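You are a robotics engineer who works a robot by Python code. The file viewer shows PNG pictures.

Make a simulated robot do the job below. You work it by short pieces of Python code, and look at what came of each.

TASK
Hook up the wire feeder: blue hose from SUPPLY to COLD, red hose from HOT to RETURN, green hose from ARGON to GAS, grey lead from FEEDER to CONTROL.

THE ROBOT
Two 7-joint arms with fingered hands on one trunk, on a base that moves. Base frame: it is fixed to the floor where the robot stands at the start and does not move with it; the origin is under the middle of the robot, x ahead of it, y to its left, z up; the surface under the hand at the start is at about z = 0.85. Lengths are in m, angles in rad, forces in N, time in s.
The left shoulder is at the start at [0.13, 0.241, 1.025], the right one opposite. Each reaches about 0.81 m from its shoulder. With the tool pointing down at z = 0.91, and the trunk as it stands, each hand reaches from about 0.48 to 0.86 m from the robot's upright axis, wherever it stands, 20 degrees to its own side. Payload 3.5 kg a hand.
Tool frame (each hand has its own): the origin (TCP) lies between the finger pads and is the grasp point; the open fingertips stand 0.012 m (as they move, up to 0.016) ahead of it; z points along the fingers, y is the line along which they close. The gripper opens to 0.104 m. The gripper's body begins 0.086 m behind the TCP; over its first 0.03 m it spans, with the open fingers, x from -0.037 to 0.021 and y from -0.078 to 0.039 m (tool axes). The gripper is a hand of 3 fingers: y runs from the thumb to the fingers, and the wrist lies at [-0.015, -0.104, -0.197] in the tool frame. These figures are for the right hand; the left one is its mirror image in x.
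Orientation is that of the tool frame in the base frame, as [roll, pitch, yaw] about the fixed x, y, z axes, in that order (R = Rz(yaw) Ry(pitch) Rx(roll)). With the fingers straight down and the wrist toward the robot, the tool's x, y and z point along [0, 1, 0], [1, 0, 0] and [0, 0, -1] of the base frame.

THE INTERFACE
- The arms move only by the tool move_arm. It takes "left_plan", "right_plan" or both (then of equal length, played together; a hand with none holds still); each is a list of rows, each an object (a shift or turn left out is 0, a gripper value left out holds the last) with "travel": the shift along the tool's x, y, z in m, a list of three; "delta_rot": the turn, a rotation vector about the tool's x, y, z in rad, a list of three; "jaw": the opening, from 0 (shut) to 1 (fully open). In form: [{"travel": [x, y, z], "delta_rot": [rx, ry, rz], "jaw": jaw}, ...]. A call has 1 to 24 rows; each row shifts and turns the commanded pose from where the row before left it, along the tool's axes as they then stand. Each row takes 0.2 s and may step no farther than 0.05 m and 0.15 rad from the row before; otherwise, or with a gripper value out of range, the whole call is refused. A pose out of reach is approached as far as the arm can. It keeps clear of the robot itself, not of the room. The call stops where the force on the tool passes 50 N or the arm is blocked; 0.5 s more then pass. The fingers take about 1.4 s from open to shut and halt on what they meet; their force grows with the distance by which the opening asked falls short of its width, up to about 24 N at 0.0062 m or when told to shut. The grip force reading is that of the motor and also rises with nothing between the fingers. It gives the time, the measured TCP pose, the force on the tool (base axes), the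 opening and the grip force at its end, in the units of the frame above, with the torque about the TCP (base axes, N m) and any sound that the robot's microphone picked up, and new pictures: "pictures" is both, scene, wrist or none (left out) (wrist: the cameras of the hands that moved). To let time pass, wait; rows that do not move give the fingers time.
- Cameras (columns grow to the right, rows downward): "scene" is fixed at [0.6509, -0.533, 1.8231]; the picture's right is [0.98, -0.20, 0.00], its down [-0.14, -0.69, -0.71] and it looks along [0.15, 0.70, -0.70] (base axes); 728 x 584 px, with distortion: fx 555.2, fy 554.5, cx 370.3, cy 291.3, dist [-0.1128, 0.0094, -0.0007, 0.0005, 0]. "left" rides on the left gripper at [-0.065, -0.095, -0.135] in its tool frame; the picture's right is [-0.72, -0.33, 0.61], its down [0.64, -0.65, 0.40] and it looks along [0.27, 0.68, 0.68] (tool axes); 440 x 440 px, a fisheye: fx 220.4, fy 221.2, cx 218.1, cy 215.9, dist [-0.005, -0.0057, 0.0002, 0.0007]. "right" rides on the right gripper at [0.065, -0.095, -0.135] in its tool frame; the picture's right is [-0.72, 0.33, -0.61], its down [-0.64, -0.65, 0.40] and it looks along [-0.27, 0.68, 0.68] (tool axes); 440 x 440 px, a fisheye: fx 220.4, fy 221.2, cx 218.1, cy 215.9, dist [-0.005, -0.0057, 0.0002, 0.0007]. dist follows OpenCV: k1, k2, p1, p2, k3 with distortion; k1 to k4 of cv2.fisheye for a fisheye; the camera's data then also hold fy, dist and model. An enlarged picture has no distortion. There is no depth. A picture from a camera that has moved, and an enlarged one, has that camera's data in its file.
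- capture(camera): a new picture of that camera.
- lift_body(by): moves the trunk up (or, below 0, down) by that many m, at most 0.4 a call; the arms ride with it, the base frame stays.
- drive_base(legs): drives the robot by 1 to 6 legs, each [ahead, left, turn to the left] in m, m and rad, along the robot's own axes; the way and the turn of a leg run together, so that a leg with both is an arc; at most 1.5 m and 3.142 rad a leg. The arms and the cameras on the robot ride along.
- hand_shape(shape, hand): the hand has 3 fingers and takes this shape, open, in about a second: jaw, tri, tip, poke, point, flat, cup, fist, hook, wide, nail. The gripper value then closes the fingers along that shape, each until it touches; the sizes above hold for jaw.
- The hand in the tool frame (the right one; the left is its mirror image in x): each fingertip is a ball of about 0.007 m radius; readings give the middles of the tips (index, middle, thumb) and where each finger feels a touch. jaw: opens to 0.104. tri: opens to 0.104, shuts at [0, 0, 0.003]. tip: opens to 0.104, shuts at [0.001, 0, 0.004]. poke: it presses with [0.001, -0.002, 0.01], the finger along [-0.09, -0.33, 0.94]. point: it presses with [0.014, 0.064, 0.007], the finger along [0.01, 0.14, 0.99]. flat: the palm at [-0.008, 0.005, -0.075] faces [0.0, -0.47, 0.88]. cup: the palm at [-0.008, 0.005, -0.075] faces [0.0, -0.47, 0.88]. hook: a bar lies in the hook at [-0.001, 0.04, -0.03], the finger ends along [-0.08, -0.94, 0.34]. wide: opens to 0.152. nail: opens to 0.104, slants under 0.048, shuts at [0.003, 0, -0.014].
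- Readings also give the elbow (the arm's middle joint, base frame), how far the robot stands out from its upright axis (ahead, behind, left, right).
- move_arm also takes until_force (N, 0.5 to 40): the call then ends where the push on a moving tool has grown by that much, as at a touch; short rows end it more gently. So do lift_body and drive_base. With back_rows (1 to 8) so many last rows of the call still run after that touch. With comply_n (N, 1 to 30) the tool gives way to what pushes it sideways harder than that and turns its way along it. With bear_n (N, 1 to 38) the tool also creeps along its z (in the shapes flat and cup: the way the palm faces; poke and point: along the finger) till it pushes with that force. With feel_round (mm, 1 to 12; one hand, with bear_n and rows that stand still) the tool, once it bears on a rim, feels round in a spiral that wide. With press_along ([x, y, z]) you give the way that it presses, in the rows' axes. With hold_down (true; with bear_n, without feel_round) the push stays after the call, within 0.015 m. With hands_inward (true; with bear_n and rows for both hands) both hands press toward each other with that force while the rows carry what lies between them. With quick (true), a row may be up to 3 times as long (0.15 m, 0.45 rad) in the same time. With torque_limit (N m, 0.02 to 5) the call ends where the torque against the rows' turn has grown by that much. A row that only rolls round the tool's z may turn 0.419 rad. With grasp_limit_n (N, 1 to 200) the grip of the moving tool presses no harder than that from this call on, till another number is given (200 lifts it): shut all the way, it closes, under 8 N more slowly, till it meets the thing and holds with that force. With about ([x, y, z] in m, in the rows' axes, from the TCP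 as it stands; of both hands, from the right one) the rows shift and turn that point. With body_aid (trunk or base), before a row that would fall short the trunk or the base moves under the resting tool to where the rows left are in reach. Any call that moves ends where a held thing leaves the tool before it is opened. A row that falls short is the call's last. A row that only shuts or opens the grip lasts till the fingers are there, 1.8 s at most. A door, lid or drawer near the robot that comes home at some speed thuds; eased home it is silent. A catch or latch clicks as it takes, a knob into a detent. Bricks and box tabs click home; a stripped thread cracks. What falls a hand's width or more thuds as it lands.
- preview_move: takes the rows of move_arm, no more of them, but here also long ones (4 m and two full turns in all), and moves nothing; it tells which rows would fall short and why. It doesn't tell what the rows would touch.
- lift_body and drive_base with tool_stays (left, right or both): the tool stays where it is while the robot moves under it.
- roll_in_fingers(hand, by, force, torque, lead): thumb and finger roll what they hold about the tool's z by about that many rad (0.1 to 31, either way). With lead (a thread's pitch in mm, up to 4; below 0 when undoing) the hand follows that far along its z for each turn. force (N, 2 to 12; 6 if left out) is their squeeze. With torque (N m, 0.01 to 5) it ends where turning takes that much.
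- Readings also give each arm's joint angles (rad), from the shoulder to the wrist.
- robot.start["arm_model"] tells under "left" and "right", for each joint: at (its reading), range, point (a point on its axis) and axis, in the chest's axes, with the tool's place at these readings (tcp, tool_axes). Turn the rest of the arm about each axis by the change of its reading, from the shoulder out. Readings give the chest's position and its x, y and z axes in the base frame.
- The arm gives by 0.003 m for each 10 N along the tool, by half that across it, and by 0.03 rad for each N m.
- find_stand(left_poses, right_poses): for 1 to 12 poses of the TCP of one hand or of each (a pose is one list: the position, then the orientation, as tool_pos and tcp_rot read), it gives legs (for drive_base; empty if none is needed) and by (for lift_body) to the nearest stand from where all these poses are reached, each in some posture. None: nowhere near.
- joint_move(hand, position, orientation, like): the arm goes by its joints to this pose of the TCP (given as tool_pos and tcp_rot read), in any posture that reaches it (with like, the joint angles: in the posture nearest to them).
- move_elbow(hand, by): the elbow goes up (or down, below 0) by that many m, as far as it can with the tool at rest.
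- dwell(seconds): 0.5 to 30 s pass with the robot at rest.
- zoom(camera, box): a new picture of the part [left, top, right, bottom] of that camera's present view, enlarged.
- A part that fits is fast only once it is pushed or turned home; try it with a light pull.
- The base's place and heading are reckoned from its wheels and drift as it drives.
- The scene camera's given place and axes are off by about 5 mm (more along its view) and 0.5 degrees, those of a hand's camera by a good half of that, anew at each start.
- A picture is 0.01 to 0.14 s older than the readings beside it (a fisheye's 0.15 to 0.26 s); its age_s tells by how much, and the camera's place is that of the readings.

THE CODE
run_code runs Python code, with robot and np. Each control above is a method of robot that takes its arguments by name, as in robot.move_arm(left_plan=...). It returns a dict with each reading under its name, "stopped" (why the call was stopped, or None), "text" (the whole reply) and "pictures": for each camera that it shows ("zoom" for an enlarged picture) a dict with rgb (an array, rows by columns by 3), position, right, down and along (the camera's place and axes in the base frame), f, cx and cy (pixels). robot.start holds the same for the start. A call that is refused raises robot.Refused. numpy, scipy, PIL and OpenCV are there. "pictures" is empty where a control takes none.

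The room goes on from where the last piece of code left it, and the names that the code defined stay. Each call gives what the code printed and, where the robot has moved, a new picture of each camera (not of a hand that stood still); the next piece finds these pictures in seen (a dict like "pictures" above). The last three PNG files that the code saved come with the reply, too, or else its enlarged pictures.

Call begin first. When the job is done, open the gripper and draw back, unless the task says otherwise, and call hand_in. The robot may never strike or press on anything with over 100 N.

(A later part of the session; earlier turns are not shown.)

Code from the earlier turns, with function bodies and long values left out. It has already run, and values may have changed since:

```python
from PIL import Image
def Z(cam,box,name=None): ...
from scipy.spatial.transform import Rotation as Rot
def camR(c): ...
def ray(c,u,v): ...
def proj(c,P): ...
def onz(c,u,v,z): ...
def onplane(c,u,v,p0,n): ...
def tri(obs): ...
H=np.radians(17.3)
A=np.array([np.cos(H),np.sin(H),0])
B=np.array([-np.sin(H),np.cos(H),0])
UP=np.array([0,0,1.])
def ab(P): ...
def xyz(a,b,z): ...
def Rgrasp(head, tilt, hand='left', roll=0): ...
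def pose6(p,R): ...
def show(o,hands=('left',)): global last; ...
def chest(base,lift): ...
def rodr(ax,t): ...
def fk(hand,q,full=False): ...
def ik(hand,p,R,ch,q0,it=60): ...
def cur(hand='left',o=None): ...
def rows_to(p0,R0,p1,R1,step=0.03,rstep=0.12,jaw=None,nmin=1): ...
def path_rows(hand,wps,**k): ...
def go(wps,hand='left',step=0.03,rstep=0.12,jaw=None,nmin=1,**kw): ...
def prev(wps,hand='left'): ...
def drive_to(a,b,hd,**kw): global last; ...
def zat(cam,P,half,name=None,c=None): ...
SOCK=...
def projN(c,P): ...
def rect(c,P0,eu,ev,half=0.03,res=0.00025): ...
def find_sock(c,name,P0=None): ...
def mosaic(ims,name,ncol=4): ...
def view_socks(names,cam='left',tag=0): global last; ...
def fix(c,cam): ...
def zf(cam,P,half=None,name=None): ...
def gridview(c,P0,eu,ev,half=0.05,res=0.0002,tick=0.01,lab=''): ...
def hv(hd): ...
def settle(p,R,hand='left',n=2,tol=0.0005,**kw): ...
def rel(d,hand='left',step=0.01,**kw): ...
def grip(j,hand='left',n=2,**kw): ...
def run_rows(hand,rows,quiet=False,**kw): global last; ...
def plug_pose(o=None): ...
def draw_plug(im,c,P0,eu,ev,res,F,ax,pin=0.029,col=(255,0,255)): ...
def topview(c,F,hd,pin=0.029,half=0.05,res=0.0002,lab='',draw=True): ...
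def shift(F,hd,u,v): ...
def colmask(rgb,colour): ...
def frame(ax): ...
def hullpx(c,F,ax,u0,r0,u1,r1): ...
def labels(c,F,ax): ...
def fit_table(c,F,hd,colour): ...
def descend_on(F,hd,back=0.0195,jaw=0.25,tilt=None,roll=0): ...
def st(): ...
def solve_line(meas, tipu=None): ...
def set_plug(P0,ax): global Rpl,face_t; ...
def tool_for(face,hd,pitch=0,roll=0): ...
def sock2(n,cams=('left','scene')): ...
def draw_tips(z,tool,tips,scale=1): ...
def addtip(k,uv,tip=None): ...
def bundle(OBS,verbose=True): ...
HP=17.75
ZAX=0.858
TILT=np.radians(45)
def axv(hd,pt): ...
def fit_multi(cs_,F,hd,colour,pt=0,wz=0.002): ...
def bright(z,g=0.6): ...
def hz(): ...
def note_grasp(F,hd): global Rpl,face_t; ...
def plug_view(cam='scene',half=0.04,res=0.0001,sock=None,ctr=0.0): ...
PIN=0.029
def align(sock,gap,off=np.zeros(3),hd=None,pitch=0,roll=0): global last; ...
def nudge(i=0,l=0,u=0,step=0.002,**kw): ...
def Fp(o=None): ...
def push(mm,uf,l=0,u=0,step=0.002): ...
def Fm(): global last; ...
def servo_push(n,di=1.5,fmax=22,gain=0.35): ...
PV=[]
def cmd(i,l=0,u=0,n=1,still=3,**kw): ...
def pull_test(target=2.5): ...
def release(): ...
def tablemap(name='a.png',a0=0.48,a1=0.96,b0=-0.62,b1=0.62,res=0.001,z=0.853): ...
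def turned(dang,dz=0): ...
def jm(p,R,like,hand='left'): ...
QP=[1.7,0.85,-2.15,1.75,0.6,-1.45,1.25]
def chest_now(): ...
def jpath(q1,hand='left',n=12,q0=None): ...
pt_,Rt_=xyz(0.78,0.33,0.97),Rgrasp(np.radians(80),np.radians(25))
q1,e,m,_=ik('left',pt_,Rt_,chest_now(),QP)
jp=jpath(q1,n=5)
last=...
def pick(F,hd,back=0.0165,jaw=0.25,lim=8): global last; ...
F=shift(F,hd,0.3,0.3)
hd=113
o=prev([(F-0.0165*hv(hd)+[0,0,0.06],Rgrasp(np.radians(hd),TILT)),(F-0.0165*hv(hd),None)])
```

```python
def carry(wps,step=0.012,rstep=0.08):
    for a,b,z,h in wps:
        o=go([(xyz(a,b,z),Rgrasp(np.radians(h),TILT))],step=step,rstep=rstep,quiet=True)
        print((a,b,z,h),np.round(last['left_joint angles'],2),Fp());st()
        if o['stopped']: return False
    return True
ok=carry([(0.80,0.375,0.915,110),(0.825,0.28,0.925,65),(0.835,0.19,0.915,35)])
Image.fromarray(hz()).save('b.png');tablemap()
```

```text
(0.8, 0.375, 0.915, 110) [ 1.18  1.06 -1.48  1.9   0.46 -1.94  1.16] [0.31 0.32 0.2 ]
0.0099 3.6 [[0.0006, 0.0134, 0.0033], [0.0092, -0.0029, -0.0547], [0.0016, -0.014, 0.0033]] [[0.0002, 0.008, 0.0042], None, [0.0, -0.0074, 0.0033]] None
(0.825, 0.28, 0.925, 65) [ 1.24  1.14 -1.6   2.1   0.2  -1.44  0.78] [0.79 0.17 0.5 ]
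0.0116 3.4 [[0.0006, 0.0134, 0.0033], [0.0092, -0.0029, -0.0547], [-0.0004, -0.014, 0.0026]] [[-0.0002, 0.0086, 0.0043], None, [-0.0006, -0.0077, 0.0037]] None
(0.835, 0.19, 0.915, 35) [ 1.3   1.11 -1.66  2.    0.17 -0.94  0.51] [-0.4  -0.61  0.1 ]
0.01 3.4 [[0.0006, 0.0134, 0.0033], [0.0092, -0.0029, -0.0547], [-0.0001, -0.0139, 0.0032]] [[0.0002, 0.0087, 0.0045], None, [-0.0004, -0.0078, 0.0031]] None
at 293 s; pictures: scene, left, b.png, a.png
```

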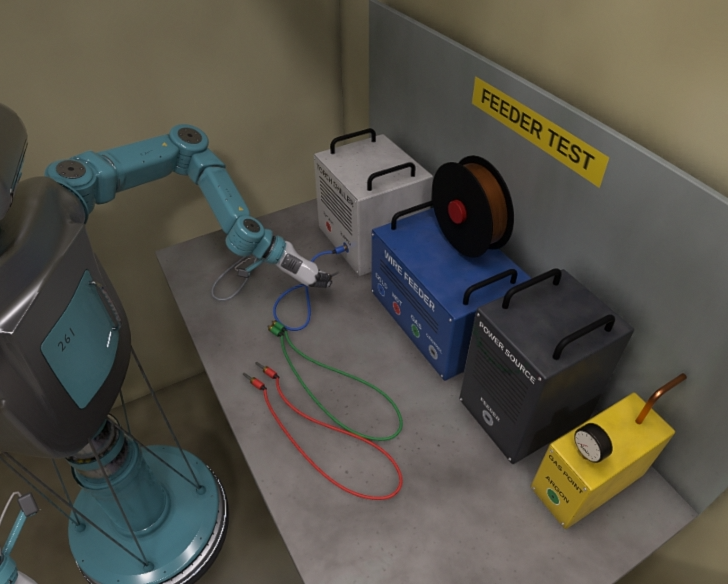

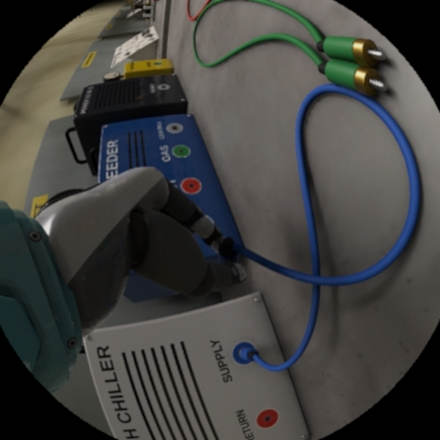

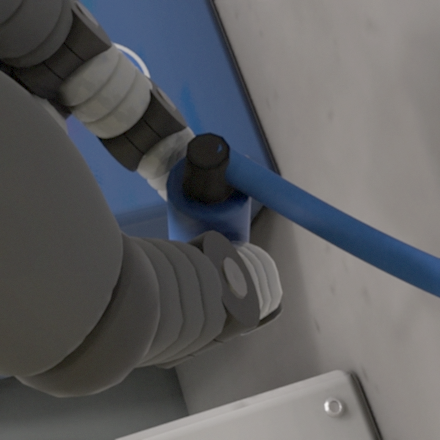

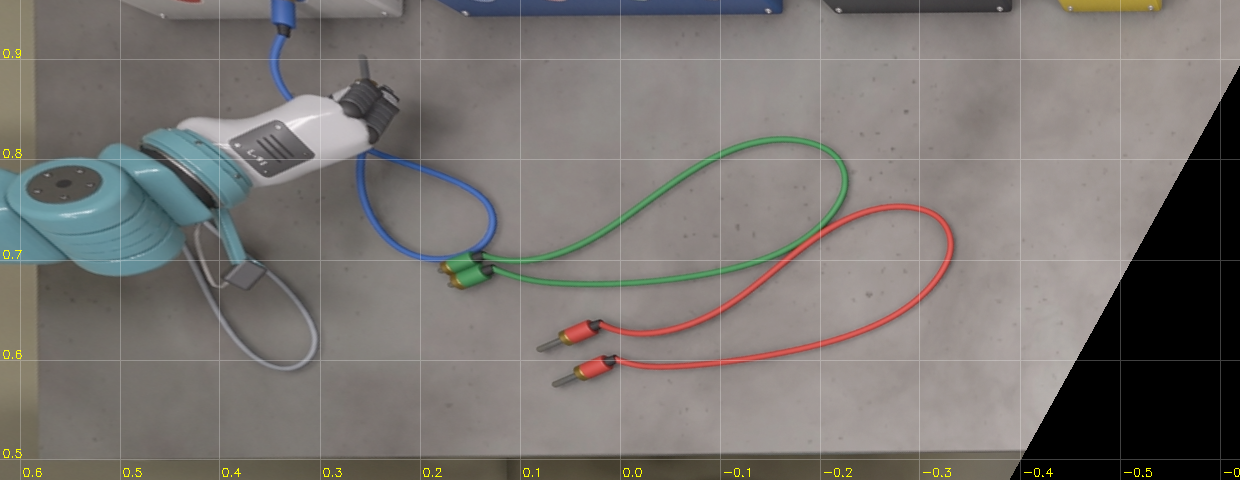

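```python
def stage(sock,gap=0.024):
    global PV,last
    p1,R1=tool_for(SOCK[sock]-(PIN+gap)*hv(HP),HP)
    o=go([(p1-0.01*hv(HP),R1),(p1,R1)],rstep=0.06,step=0.008,quiet=True);last=robot.dwell(seconds=0.5);st();print(last['left_joint angles'])
    look(sock)
def look(sock):
    global PV
    PV=[];mosaic([plug_view(sock=sock),plug_view('left',sock=sock)],'a.png',1)
stage('COLD');Ps=sock2('COLD');print(ab(SOCK['COLD']))
```

```text
0.0094 4.2 [[-0.0005, 0.014, 0.0049], [0.0092, -0.0029, -0.0547], [-0.0007, -0.0136, 0.0032]] [[-0.0008, 0.0086, 0.0045], None, [-0.0002, -0.0074, 0.0033]] [-0.42, 0.09, -0.11]
[1.379, 0.918, -1.714, 1.665, 0.342, -0.555, 0.232]
left does not see COLD
scene [0.9439 0.1069 0.8989] 32.0 32.9
[0.9439 0.1069 0.899 ]
at 297 s; pictures: scene, left, a.png
```

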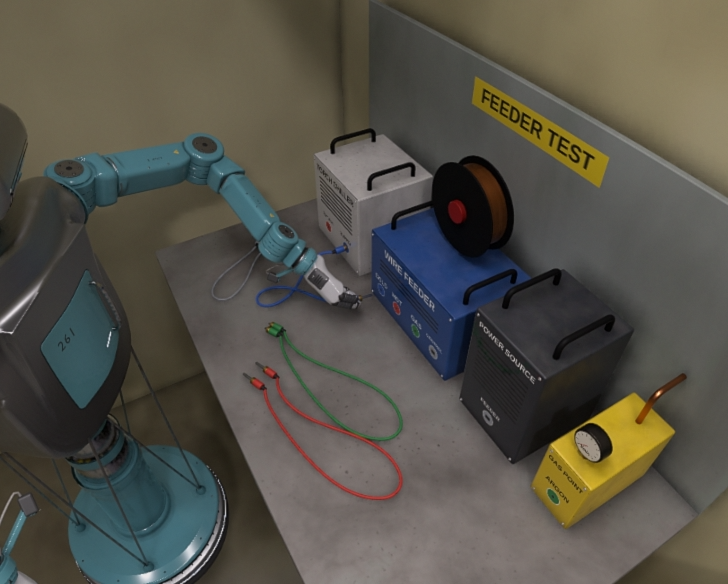

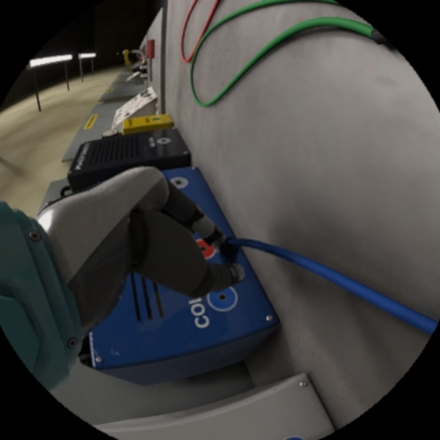

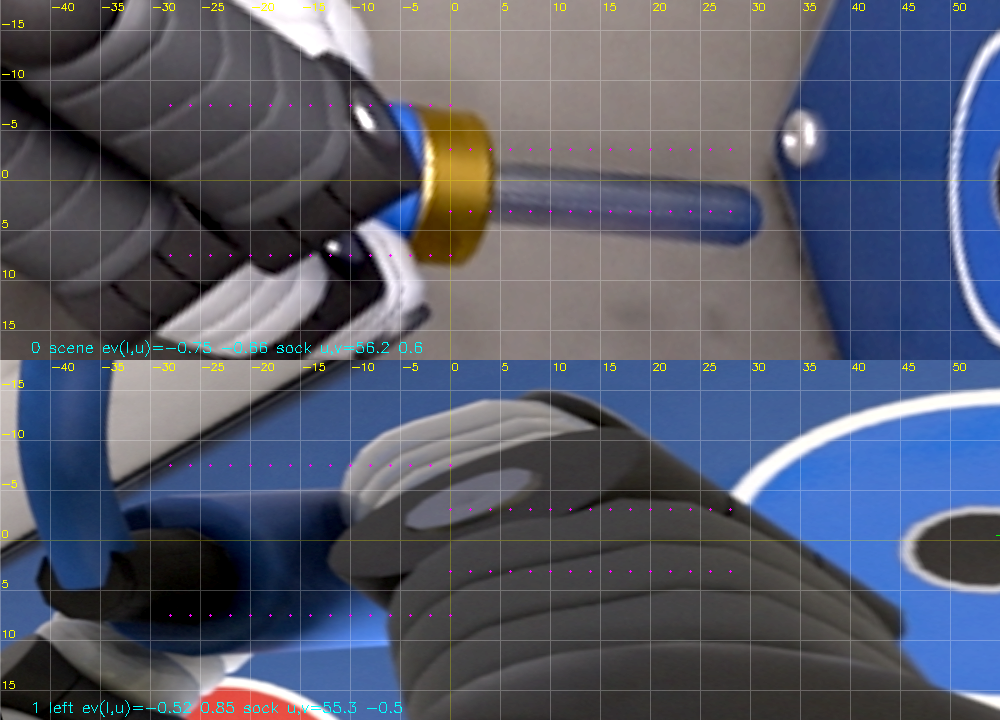

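```python
def sock_off(sock,vs):
    # vs: measured v of the socket in each of PV; returns offset (world) of the socket as seen
    M=[];r=[]
    for pv,v in zip(PV,vs):
        z=pv['z'];q=onplane(z,*proj(z,SOCK[sock]),pv['F'],np.cross(pv['Rp'][:,0],pv['ev']))-pv['F']
        M.append([pv['ev']@hv(HP+90),pv['ev'][2]]);r.append(0 if v is None else v*1e-3-q@pv['ev'])
    l,u=np.linalg.lstsq(np.array(M),np.array(r),rcond=None)[0];print('socket off l,u',l*1e3,u*1e3);return l*hv(HP+90)+u*UP
off=sock_off('COLD',[None,1.0])
P0,ax=solve_line([(PV[0],(0,0.7),(30,3.7)),(PV[1],(-25,3.4),(-10,2.85))],(PV[0],(2.0,0.9)));set_plug(P0,ax)
align('COLD',0.009,off);look('COLD')
```

```text
socket off l,u -0.9751565236952686 1.1107318139947127
axis (nominal frame) [ 0.9951 -0.0704 -0.0699] point mm [18.4031 -3.6704 -2.7311]
model tip-socket (in,left,up) mm [-7.6419 -2.431   0.3165] yaw,pitch -0.14490580684726595 -0.27024070821711943
0.0103 3.7 [[-0.0005, 0.014, 0.0049], [0.0092, -0.0029, -0.0547], [-0.0014, -0.0133, 0.0031]] [[-0.0011, 0.0087, 0.0041], None, [-0.001, -0.0065, 0.003]] [-0.25, -0.02, -0.2]
at 299 s; pictures: scene, left, a.png
```

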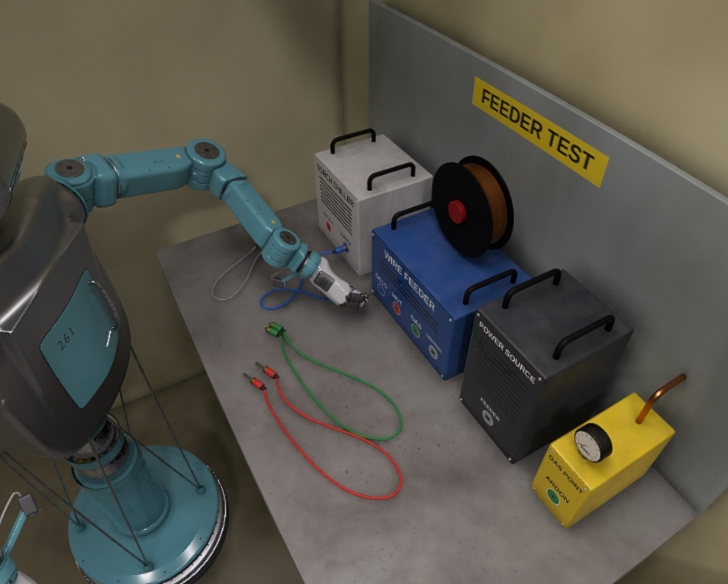

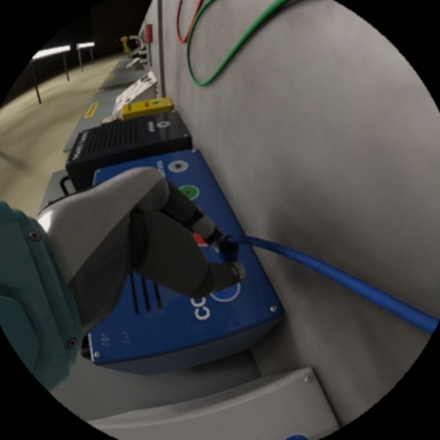

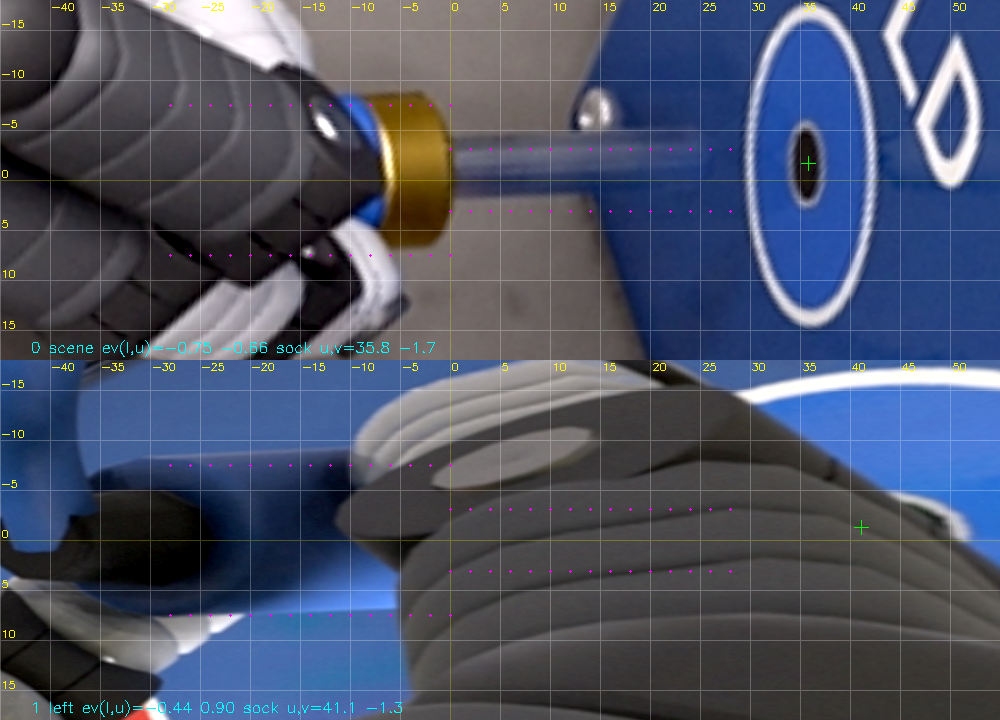

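```python
off=sock_off('COLD',[None,-0.6])
P0,ax=solve_line([(PV[0],(-3,-1.1),(20,-2.0)),(PV[1],(-26,-0.5),(-8,-1.2))],(PV[0],(-2.2,-1.1)));set_plug(P0,ax)
align('COLD',0.006,off);look('COLD')
```

```text
socket off l,u -0.5127693969976325 0.5821277477742689
axis (nominal frame) [ 0.9964 -0.0066 -0.0847] point mm [17.0026 -1.4725 -3.3067]
model tip-socket (in,left,up) mm [-4.4525 -0.0156  1.0116] yaw,pitch 0.10334236632684224 0.22252419680458035
0.0104 3.8 [[0.0001, 0.0134, 0.0037], [0.0092, -0.0029, -0.0547], [0.0002, -0.0134, 0.0032]] [[0.0001, 0.0082, 0.0041], None, [-0.0009, -0.0076, 0.0024]] [-0.1, -0.1, -0.31]
at 301 s; pictures: scene, left, a.png
```

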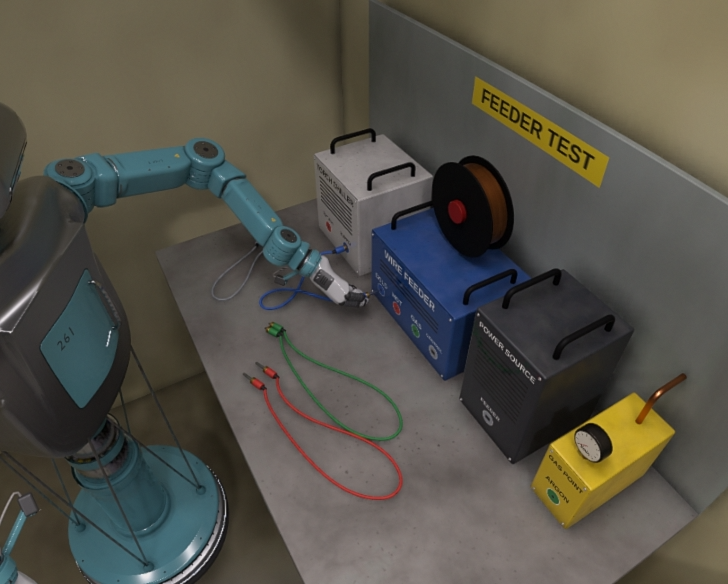

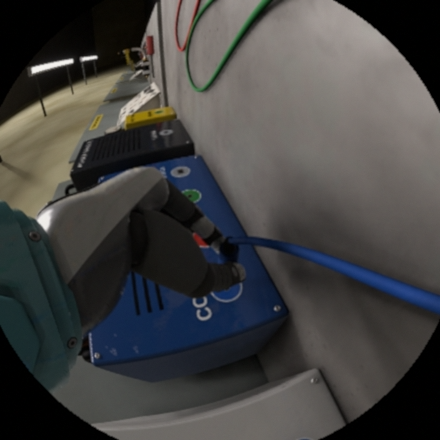

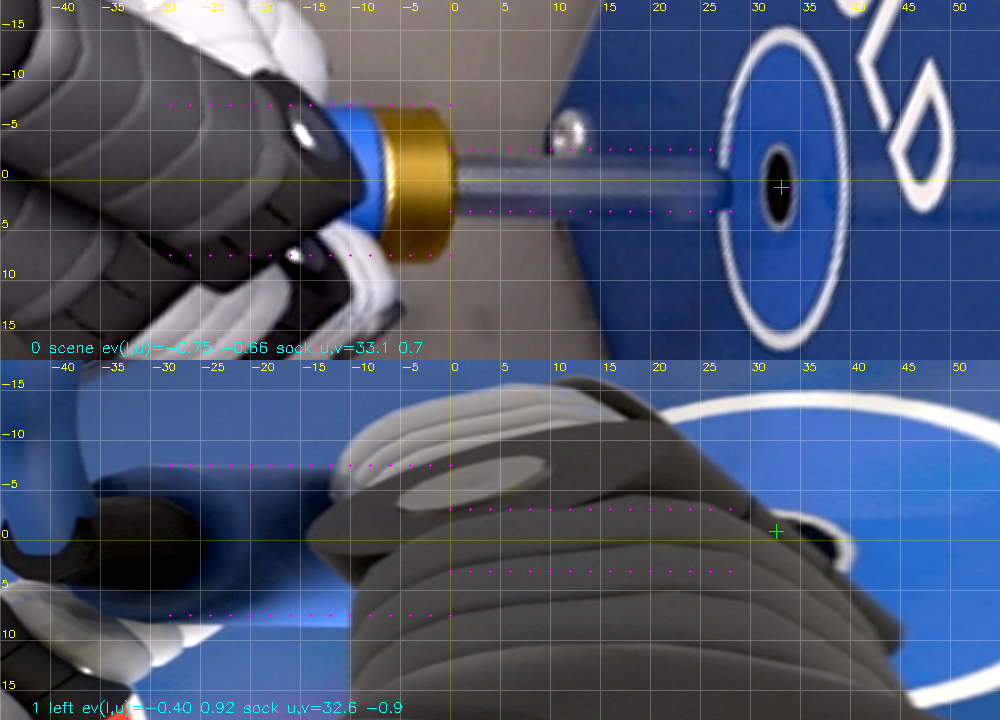

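```python
o=push(17,3,u=-0.3);look('COLD')
```

```text
a=0.9088 F [-2.66  0.54 -0.2 ] 
0.0102 6.6 [[0.0001, 0.0134, 0.0037], [0.0092, -0.0029, -0.0547], [-0.0008, -0.0122, 0.0025]] [[-0.0001, 0.0079, 0.004], None, [0.0001, -0.0077, 0.0032]] None
at 303 s; pictures: scene, left, a.png
```

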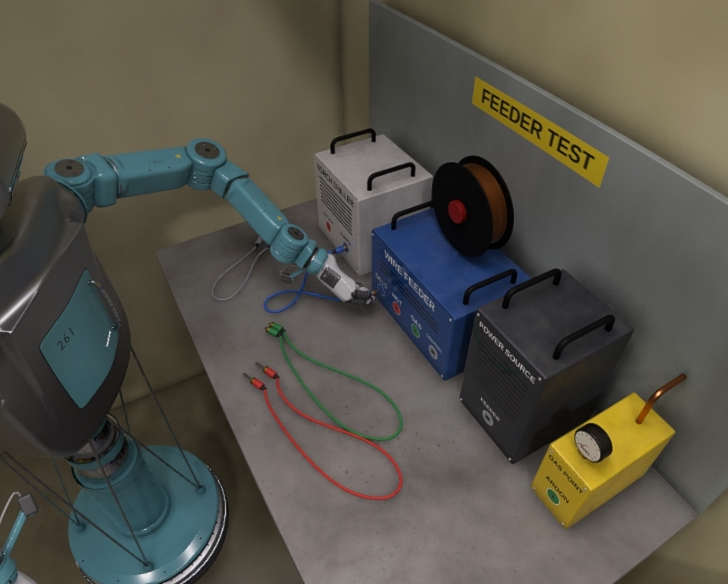

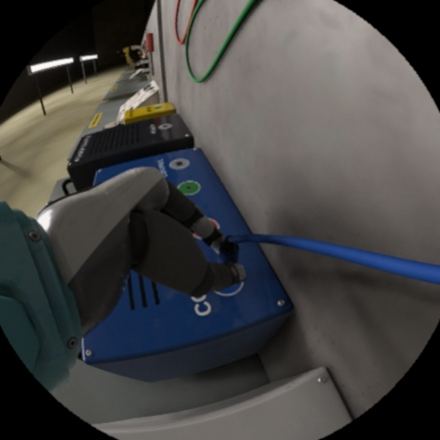

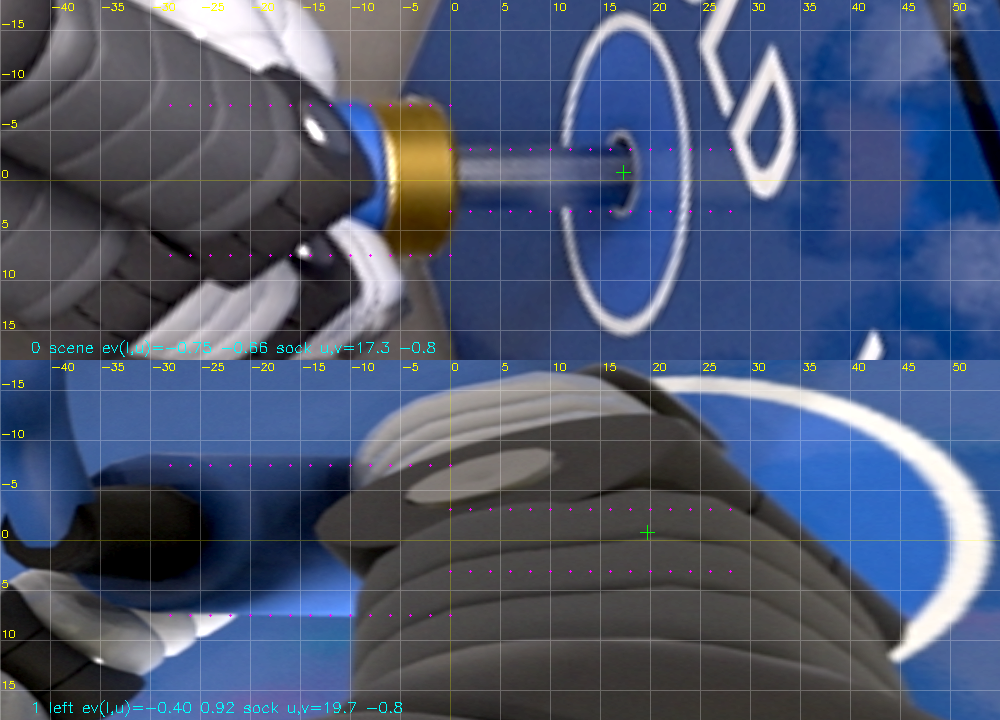

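```python
def seat(n=30,di=1.8,fmax=16,gain=0.35,after=2):
    global last
    f=Fm();snap=None
    for k in range(n):
        l=np.clip(gain*f[1],-1,1);u=np.clip(gain*(f[2]+0.4),-1,1)
        i=di if (-f[0]<fmax and np.hypot(f[1],f[2]+.4)<3) else 0
        if snap is not None: i=min(i,1.2)
        p,R=cur();d=(i*hv(HP)+l*hv(HP+90)+u*UP)*1e-3
        o=run_rows('left',[{'travel':list(R.T@d)},{},{},{}],quiet=True);f=Fp()
        print('  cmd %.1f %.1f %.1f'%(i,l,u),'abz',ab(cur()[0]),'F',f,'grip',last['left_grip_force'])
        if 'heard' in o['text'] and snap is None: snap=k
        if o['stopped'] or -f[0]>fmax+4: break
        if snap is not None and (-f[0]>fmax-2 or k>=snap+after+3): break
        if -f[0]>=fmax and np.hypot(f[1],f[2]+.4)<1.0: break
    return snap is not None
grip(0.0,grasp_limit_n=20)
print(seat());look('COLD')
```

```text
t 304.2 stopped: None
left pos [0.8362 0.3738 0.9016] ab [0.9095 0.1082 0.9016] rot [3.133, -0.875, 0.328] F [-1.9, 0.9, 1.1] M [0.01, -0.02, 0.11] gap 0.0087 grip 17.7 q [1.34, 0.874, -1.693, 1.517, 0.206, -0.469, 0.283]
[[-0.0055, 0.0127, 0.0047], [0.0089, -0.0013, -0.0594], [0.0002, -0.0115, 0.0028]] {'left_touch': [[-0.0037, 0.0094, 0.0041], None, [-0.0006, -0.0074, 0.0035]]}
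  cmd 1.8 0.0 0.0 abz [0.9091 0.1074 0.9025] F [-2.99  0.83  0.02] grip 20.2
  cmd 1.8 0.3 0.1 abz [0.9107 0.1079 0.9021] F [-4.99  0.34  0.01] grip 20.4
  cmd 1.8 0.1 0.1 abz [0.9144 0.1059 0.9032] F [-4.47  0.3  -0.04] grip 19.8
  cmd 1.8 0.1 0.1 abz [0.9148 0.1071 0.9028] F [-3.22 -0.11 -0.34] grip 19.8
  cmd 1.8 -0.0 0.0 abz [0.9155 0.1073 0.9036] F [-4.47 -0.35 -0.6 ] grip 20.0
  cmd 1.8 -0.1 -0.1 abz [0.9169 0.1076 0.9036] F [-6.22  0.9   0.84] grip 19.6
  cmd 1.8 0.3 0.4 abz [0.9174 0.1076 0.9037] F [-7.07  0.41  0.1 ] grip 20.3
  cmd 1.8 0.1 0.2 abz [0.9184 0.1064 0.9032] F [-8.55  0.31  0.02] grip 19.6
  cmd 1.8 0.1 0.1 abz [0.9195 0.107  0.9039] F [-11.     0.22   0.69] grip 19.9
  cmd 1.8 0.1 0.4 abz [0.9197 0.1063 0.904 ] F [-11.98   0.26   0.45] grip 19.8
  cmd 1.8 0.1 0.3 abz [0.9228 0.1061 0.9024] F [-11.84  -0.78   0.1 ] grip 20.2
  cmd 1.8 -0.3 0.2 abz [0.9247 0.1062 0.9033] F [-10.39  -0.53  -0.42] grip 19.9
  cmd 1.8 -0.2 -0.0 abz [0.9263 0.106  0.9037] F [-10.36  -0.66  -0.78] grip 19.3
  cmd 1.8 -0.2 -0.1 abz [0.928  0.1068 0.9034] F [-10.69   0.56  -0.75] grip 19.7
>> ['heard: snap']
  cmd 1.8 0.2 -0.1 abz [0.9313 0.1055 0.9032] F [-10.61   0.28  -0.62] grip 20.1
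  cmd 1.2 0.1 -0.1 abz [0.9315 0.1055 0.9032] F [-12.52   0.52  -0.55] grip 19.7
  cmd 1.2 0.2 -0.1 abz [0.9317 0.1055 0.9032] F [-15.07   0.92  -0.17] grip 20.1
True
at 321 s; pictures: scene, left, a.png
```

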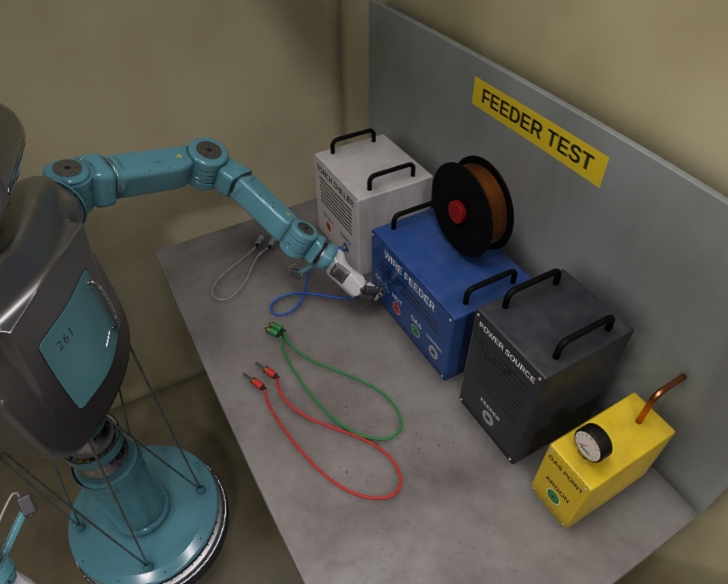

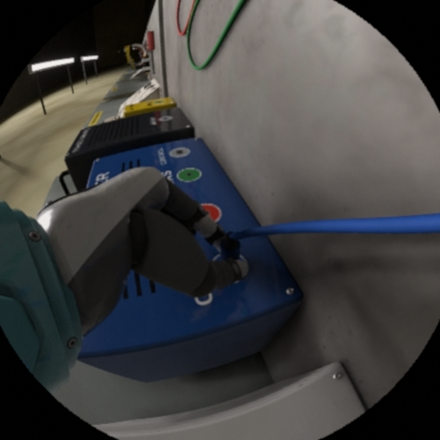

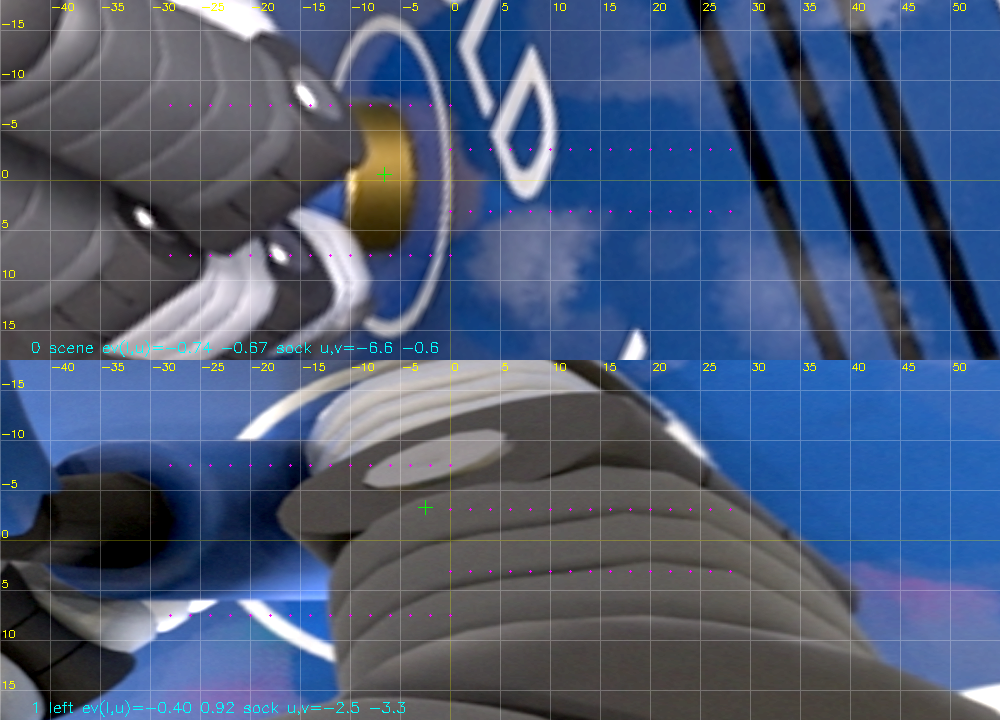

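```python
pull_test();release()
zf('scene',SOCK['COLD']-0.02*A,None,'b.png')
go([(xyz(0.86,0.12,1.0),None),(xyz(0.78,0.22,1.03),Rgrasp(np.radians(60),np.radians(20)))])
tablemap()
```

```text
abz [0.931  0.1058 0.9027] F [-9.24 -0.23 -0.65] grip 19.9
  abz [0.9281 0.1069 0.9027] F [-2.81 -2.04 -1.5 ] grip 19.5
  abz [0.9288 0.1077 0.9023] F [ 0.26 -2.55 -1.81] grip 20.2
  abz [0.9277 0.1066 0.9024] F [-0.52  0.03 -0.91] grip 8.9
  abz [0.927  0.1079 0.9016] F [ 1.45 -1.08 -1.07] grip 9.3
  abz [0.927  0.1082 0.9012] F [ 2.73 -0.41 -0.35] grip 19.8
  abz [0.927  0.1078 0.9012] F [ 0.93  0.24 -0.91] grip 9.6
t 330.9 stopped: None
left pos [0.8529 0.3786 0.9013] ab [0.9269 0.1078 0.9013] rot [3.135, -0.873, 0.323] F [-0.7, 0.3, 0.4] M [0.0, 0.01, 0.03] gap 0.0302 grip 0.0 q [1.36, 0.848, -1.709, 1.426, 0.258, -0.405, 0.243]
[[0.0, 0.023, 0.0041], [0.0086, -0.005, -0.0482], [0.0002, -0.0238, 0.0024]] {}
  abz [0.9232 0.1068 0.9019] F [ 0.04 -0.85  0.  ] grip 0.1
  abz [0.9122 0.1077 0.9455] F [ 0.16 -0.16 -0.3 ] grip 0.0
t 335.5 stopped: None
left pos [0.6806 0.441  1.0339] ab [0.781  0.2187 1.0339] rot [3.141, -0.349, 1.05] F [0.3, 0.3, 0.0] M [0.03, 0.0, 0.0] gap 0.0305 grip 0.0 q [1.717, 1.234, -1.618, 2.203, 0.894, -1.276, 0.705]
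at 336 s; pictures: scene, left, b.png, a.png
```

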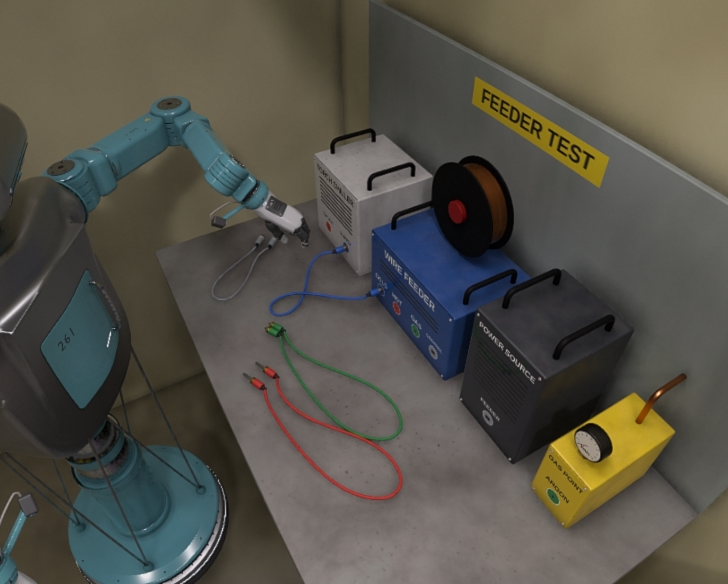

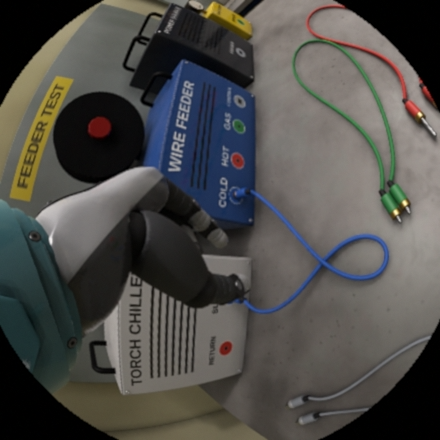

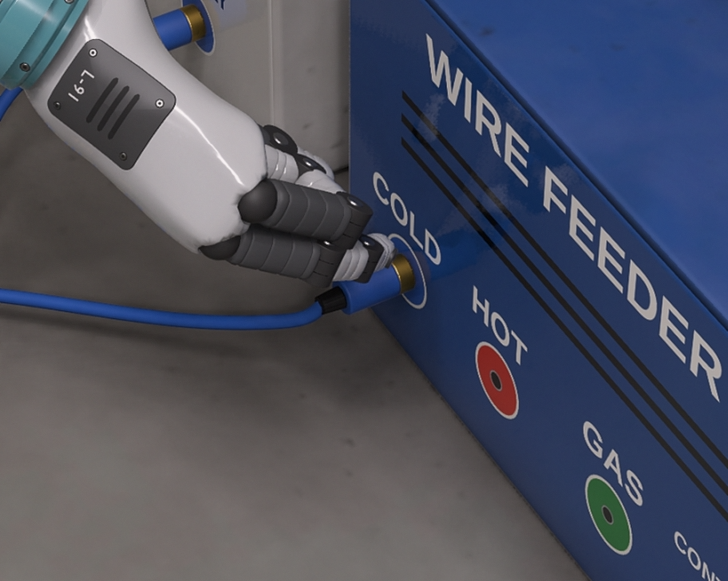

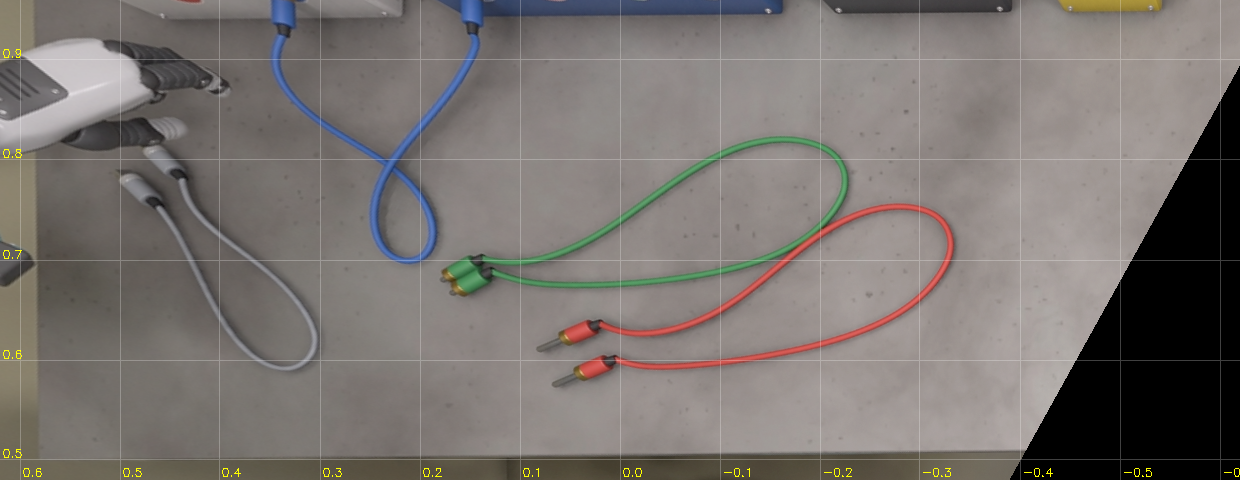

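```python
sc=fix(seen['scene'],'scene')
print('table right edge',ab(onz(sc,630,583,0.851)),ab(onz(sc,694,519,0.851)))
def test(hand,tg,stands,q0):
    for a,b,hd_,lift in stands:
        bp=xyz(a,b,0);ch=chest([bp[0],bp[1],np.radians(hd_)],lift);out=[]
        for p,R in tg:
            q,e,m,pts=ik(hand,p,R,ch,q0,it=40); out.append('%.3f/%.2f/el%.2f'%(e,m,q[3]))
        print(hand,(a,b,hd_,lift),out)
T45=np.radians(45)
tg=[(xyz(.63,.04,.86),Rgrasp(np.radians(131),T45)),(xyz(.63,.04,.93),Rgrasp(np.radians(131),T45)),(xyz(.6,.25,.88),Rgrasp(np.radians(107),T45)),(xyz(.93,.037,.9),Rgrasp(H,T45)),(xyz(.93,.386,.9),Rgrasp(H,T45))]
stands=[(0.197,0.2,-15,0.2),(0.2,0.1,-15,0.2),(0.2,0.0,-15,0.2),(0.2,0.0,0,0.2),(0.2,-0.1,0,0.2),(0.2,-0.1,17,0.2),(0.22,-0.1,17,0.15),(0.2,0.1,0,0.2)]
test('left',tg,stands,QP)
Rd=lambda h,t:Rot.from_euler('z',h,degrees=True).as_matrix()@Rot.from_euler('y',-t,degrees=True).as_matrix()@np.array([[0,1,0],[1,0,0],[0,0,-1.]])
tg=[(xyz(.78,-.2,.863),Rd(17,0)),(xyz(.86,-.52,.863),Rd(17,0)),(xyz(.86,-.52,.863),Rd(0,20))]
test('right',tg,stands,[1.5,1,-1.5,1.5,1,-1.3,0.8])
```

```text
table right edge [ 0.9831 -0.6719  0.851 ] [ 1.1707 -0.6548  0.851 ]
left (0.197, 0.2, -15, 0.2) ['0.006/0.00/el0.46', '0.006/0.00/el0.81', '0.000/0.15/el2.10', '0.000/0.92/el1.16', '0.000/0.99/el1.43']
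left (0.2, 0.1, -15, 0.2) ['0.000/0.11/el1.32', '0.000/0.11/el1.48', '0.000/0.00/el2.37', '0.000/0.81/el1.42', '0.000/1.04/el1.22']
left (0.2, 0.0, -15, 0.2) ['0.000/0.15/el1.74', '0.000/0.17/el1.88', '0.065/0.00/el2.51', '0.000/0.56/el1.52', '0.000/0.75/el0.78']
left (0.2, 0.0, 0, 0.2) ['0.000/0.13/el1.44', '0.000/0.15/el1.60', '0.030/0.00/el2.37', '0.000/0.37/el1.20', '0.000/0.43/el0.47']
left (0.2, -0.1, 0, 0.2) ['0.000/0.15/el1.78', '0.000/0.17/el1.93', '0.000/0.09/el2.43', '0.000/0.61/el1.23', '0.052/0.00/el0.03']
left (0.2, -0.1, 17, 0.2) ['0.000/0.13/el1.46', '0.000/0.17/el1.61', '0.000/0.17/el2.23', '0.000/0.58/el0.61', '0.087/0.40/el0.43']
left (0.22, -0.1, 17, 0.15) ['0.000/0.16/el1.71', '0.000/0.20/el1.81', '0.000/0.03/el2.46', '0.000/0.49/el1.11', '0.047/0.00/el0.03']
left (0.2, 0.1, 0, 0.2) ['0.000/0.01/el0.89', '0.000/0.02/el1.10', '0.000/0.10/el2.18', '0.000/0.31/el1.02', '0.000/0.96/el1.00']
right (0.197, 0.2, -15, 0.2) ['0.051/0.36/el0.43', '0.323/0.00/el0.03', '0.257/0.12/el0.15']
right (0.2, 0.1, -15, 0.2) ['0.002/0.09/el0.20', '0.261/0.00/el0.03', '0.137/0.30/el0.33']
right (0.2, 0.0, -15, 0.2) ['0.000/0.02/el0.39', '0.207/0.00/el0.03', '0.091/0.12/el0.15']
right (0.2, 0.0, 0, 0.2) ['0.000/0.59/el1.13', '0.121/0.00/el0.03', '0.029/0.10/el0.14']
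right (0.2, -0.1, 0, 0.2) ['0.000/0.34/el1.01', '0.070/0.00/el0.03', '0.000/0.52/el0.56']
right (0.2, -0.1, 17, 0.2) ['0.000/0.81/el1.47', '0.000/0.72/el0.75', '0.000/1.17/el1.20']
right (0.22, -0.1, 17, 0.15) ['0.000/0.67/el1.73', '0.000/1.13/el1.16', '0.000/1.00/el1.51']
right (0.2, 0.1, 0, 0.2) ['0.000/0.76/el1.11', '0.181/0.00/el0.03', '0.119/0.05/el0.09']
at 336 s; pictures: none, as the robot has not moved
```

```python
o=drive_to(0.2,-0.1,17)
last=robot.hand_shape(shape='tip',hand='right')
w=[(xyz(0.70,-0.40,1.02),Rd(17,0)),(xyz(0.78,-0.222,0.93),Rd(17,0))]
o=prev(w+[(xyz(0.78,-0.222,0.86),None),(xyz(0.86,-0.53,0.865),None)],'right')
if 'fall short' not in o['text']:
    go(w,'right',jaw=0.3);last=robot.dwell(seconds=0.5)
    zr=zat('right',xyz(0.78,-0.222,0.853),60);zs=zf('scene',xyz(0.78,-0.222,0.853))
    mosaic([gridview(z,xyz(0.78,-0.222,0.8535),-B,-A,0.06,0.00024) for z in (zr,zs)],'a.png')
```

```text
t 339.2 stopped: None
left pos [0.5822 0.4281 1.0324] ab [0.6832 0.2356 1.0324] rot [3.141, -0.35, 1.622] F [0.1, -0.5, 0.3] M [0.01, -0.01, 0.01] gap 0.0305 grip 0.0 q [1.717, 1.234, -1.618, 2.204, 0.894, -1.276, 0.703]
[0.2214, -0.0309, 0.311] [ 0.2022 -0.0953  0.311 ] [0.526, 0.24, 0.58, 0.589]
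PREVIEW every row is in reach
right fingertips at the last pose, as now bent (base frame): [[1.035, -0.233, 0.86], [0.978, -0.26, 0.908], [0.923, -0.268, 0.862]]
t 344.1 stopped: None
right pos [0.8116 0.0188 0.9301] ab [ 0.7805 -0.2234  0.9301] rot [-3.142, -0.005, 1.863] F [1.0, 0.2, -0.2] M [0.03, -0.01, -0.01] gap 0.0293 grip 0.0 q [1.471, 0.569, -1.6, 1.653, 0.763, -1.197, 1.276]
at 345 s; pictures: scene, right, left, a.png
```

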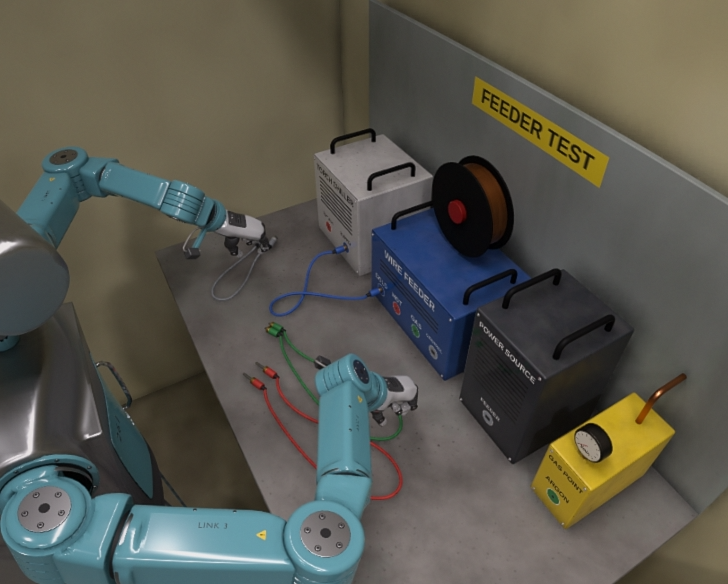

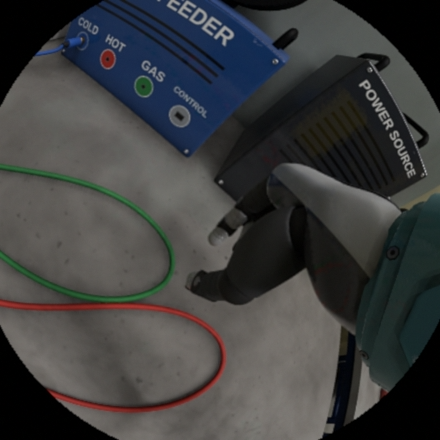

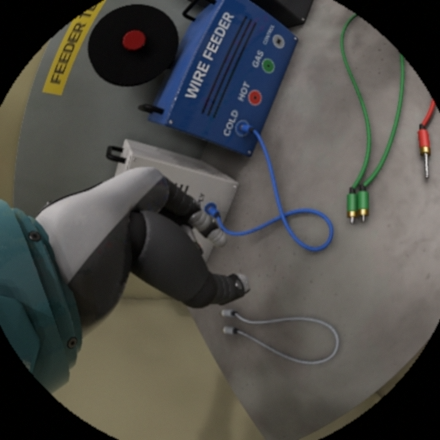

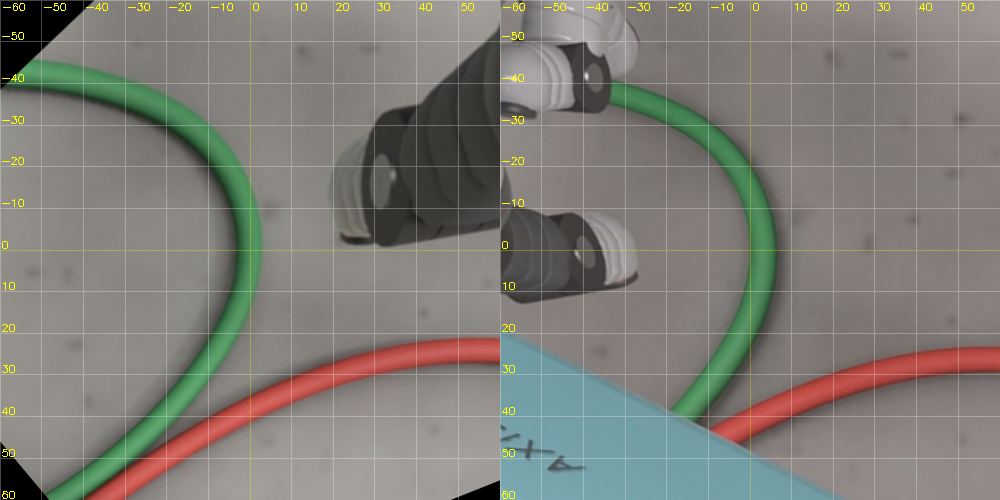

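```python
Pg=xyz(0.78+0.028,-0.222+0.0125,0.885);Rg=Rd(-28,0)
go([(Pg,Rg)],'right',jaw=0.2,step=0.015,quiet=True)
o=go([(Pg-[0,0,0.027],None)],'right',step=0.003,until_force=2.5)
def hzr(): return bright(Z('right',[160,205,260,305]))
ims=[hzr()]
grip(0.0,'right',grasp_limit_n=15,n=3);ims.append(hzr())
o=rel([0,0,0.01],'right',step=0.004);print(o.get('right_touch'),o['right_fingertips']);ims.append(hzr())
mosaic(ims,'a.png')
```

```text
t 348.8 stopped: stopped in row 9 (right hand): the force on the tool changed by as much as was asked; the commanded pose now lies on the row's line, as far along as the tool got
right pos [0.8359 0.0408 0.8616] ab [ 0.8102 -0.2096  0.8616] rot [3.136, 0.005, 1.084] F [-0.1, 0.5, 0.4] M [-0.01, 0.02, -0.03] gap 0.0218 grip 0.0 q [1.337, 0.162, -1.566, 1.096, 0.649, -1.527, 1.834]
t 349.9 stopped: None
right pos [0.8361 0.0408 0.8621] ab [ 0.8104 -0.2097  0.8621] rot [3.134, 0.002, 1.086] F [-0.1, 0.2, 1.2] M [0.0, 0.0, 0.0] gap 0.0 grip 0.0 q [1.339, 0.162, -1.566, 1.096, 0.648, -1.529, 1.836]
[[0.0012, 0.0057, 0.0051], [-0.0095, -0.0041, -0.0473], [0.0001, -0.0087, 0.0026]] {}
t 351.2 stopped: None
right pos [0.8356 0.04   0.872 ] ab [ 0.8097 -0.2103  0.872 ] rot [3.134, 0.002, 1.086] F [0.0, 0.0, 0.0] M [0.0, 0.01, 0.01] gap 0.0 grip 14.8 q [1.351, 0.173, -1.555, 1.119, 0.654, -1.548, 1.829]
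None [[0.0015, -0.0001, 0.0032], [-0.0087, -0.0036, -0.0539], [-0.0058, -0.0028, 0.004]]
at 351 s; pictures: scene, right, a.png
```

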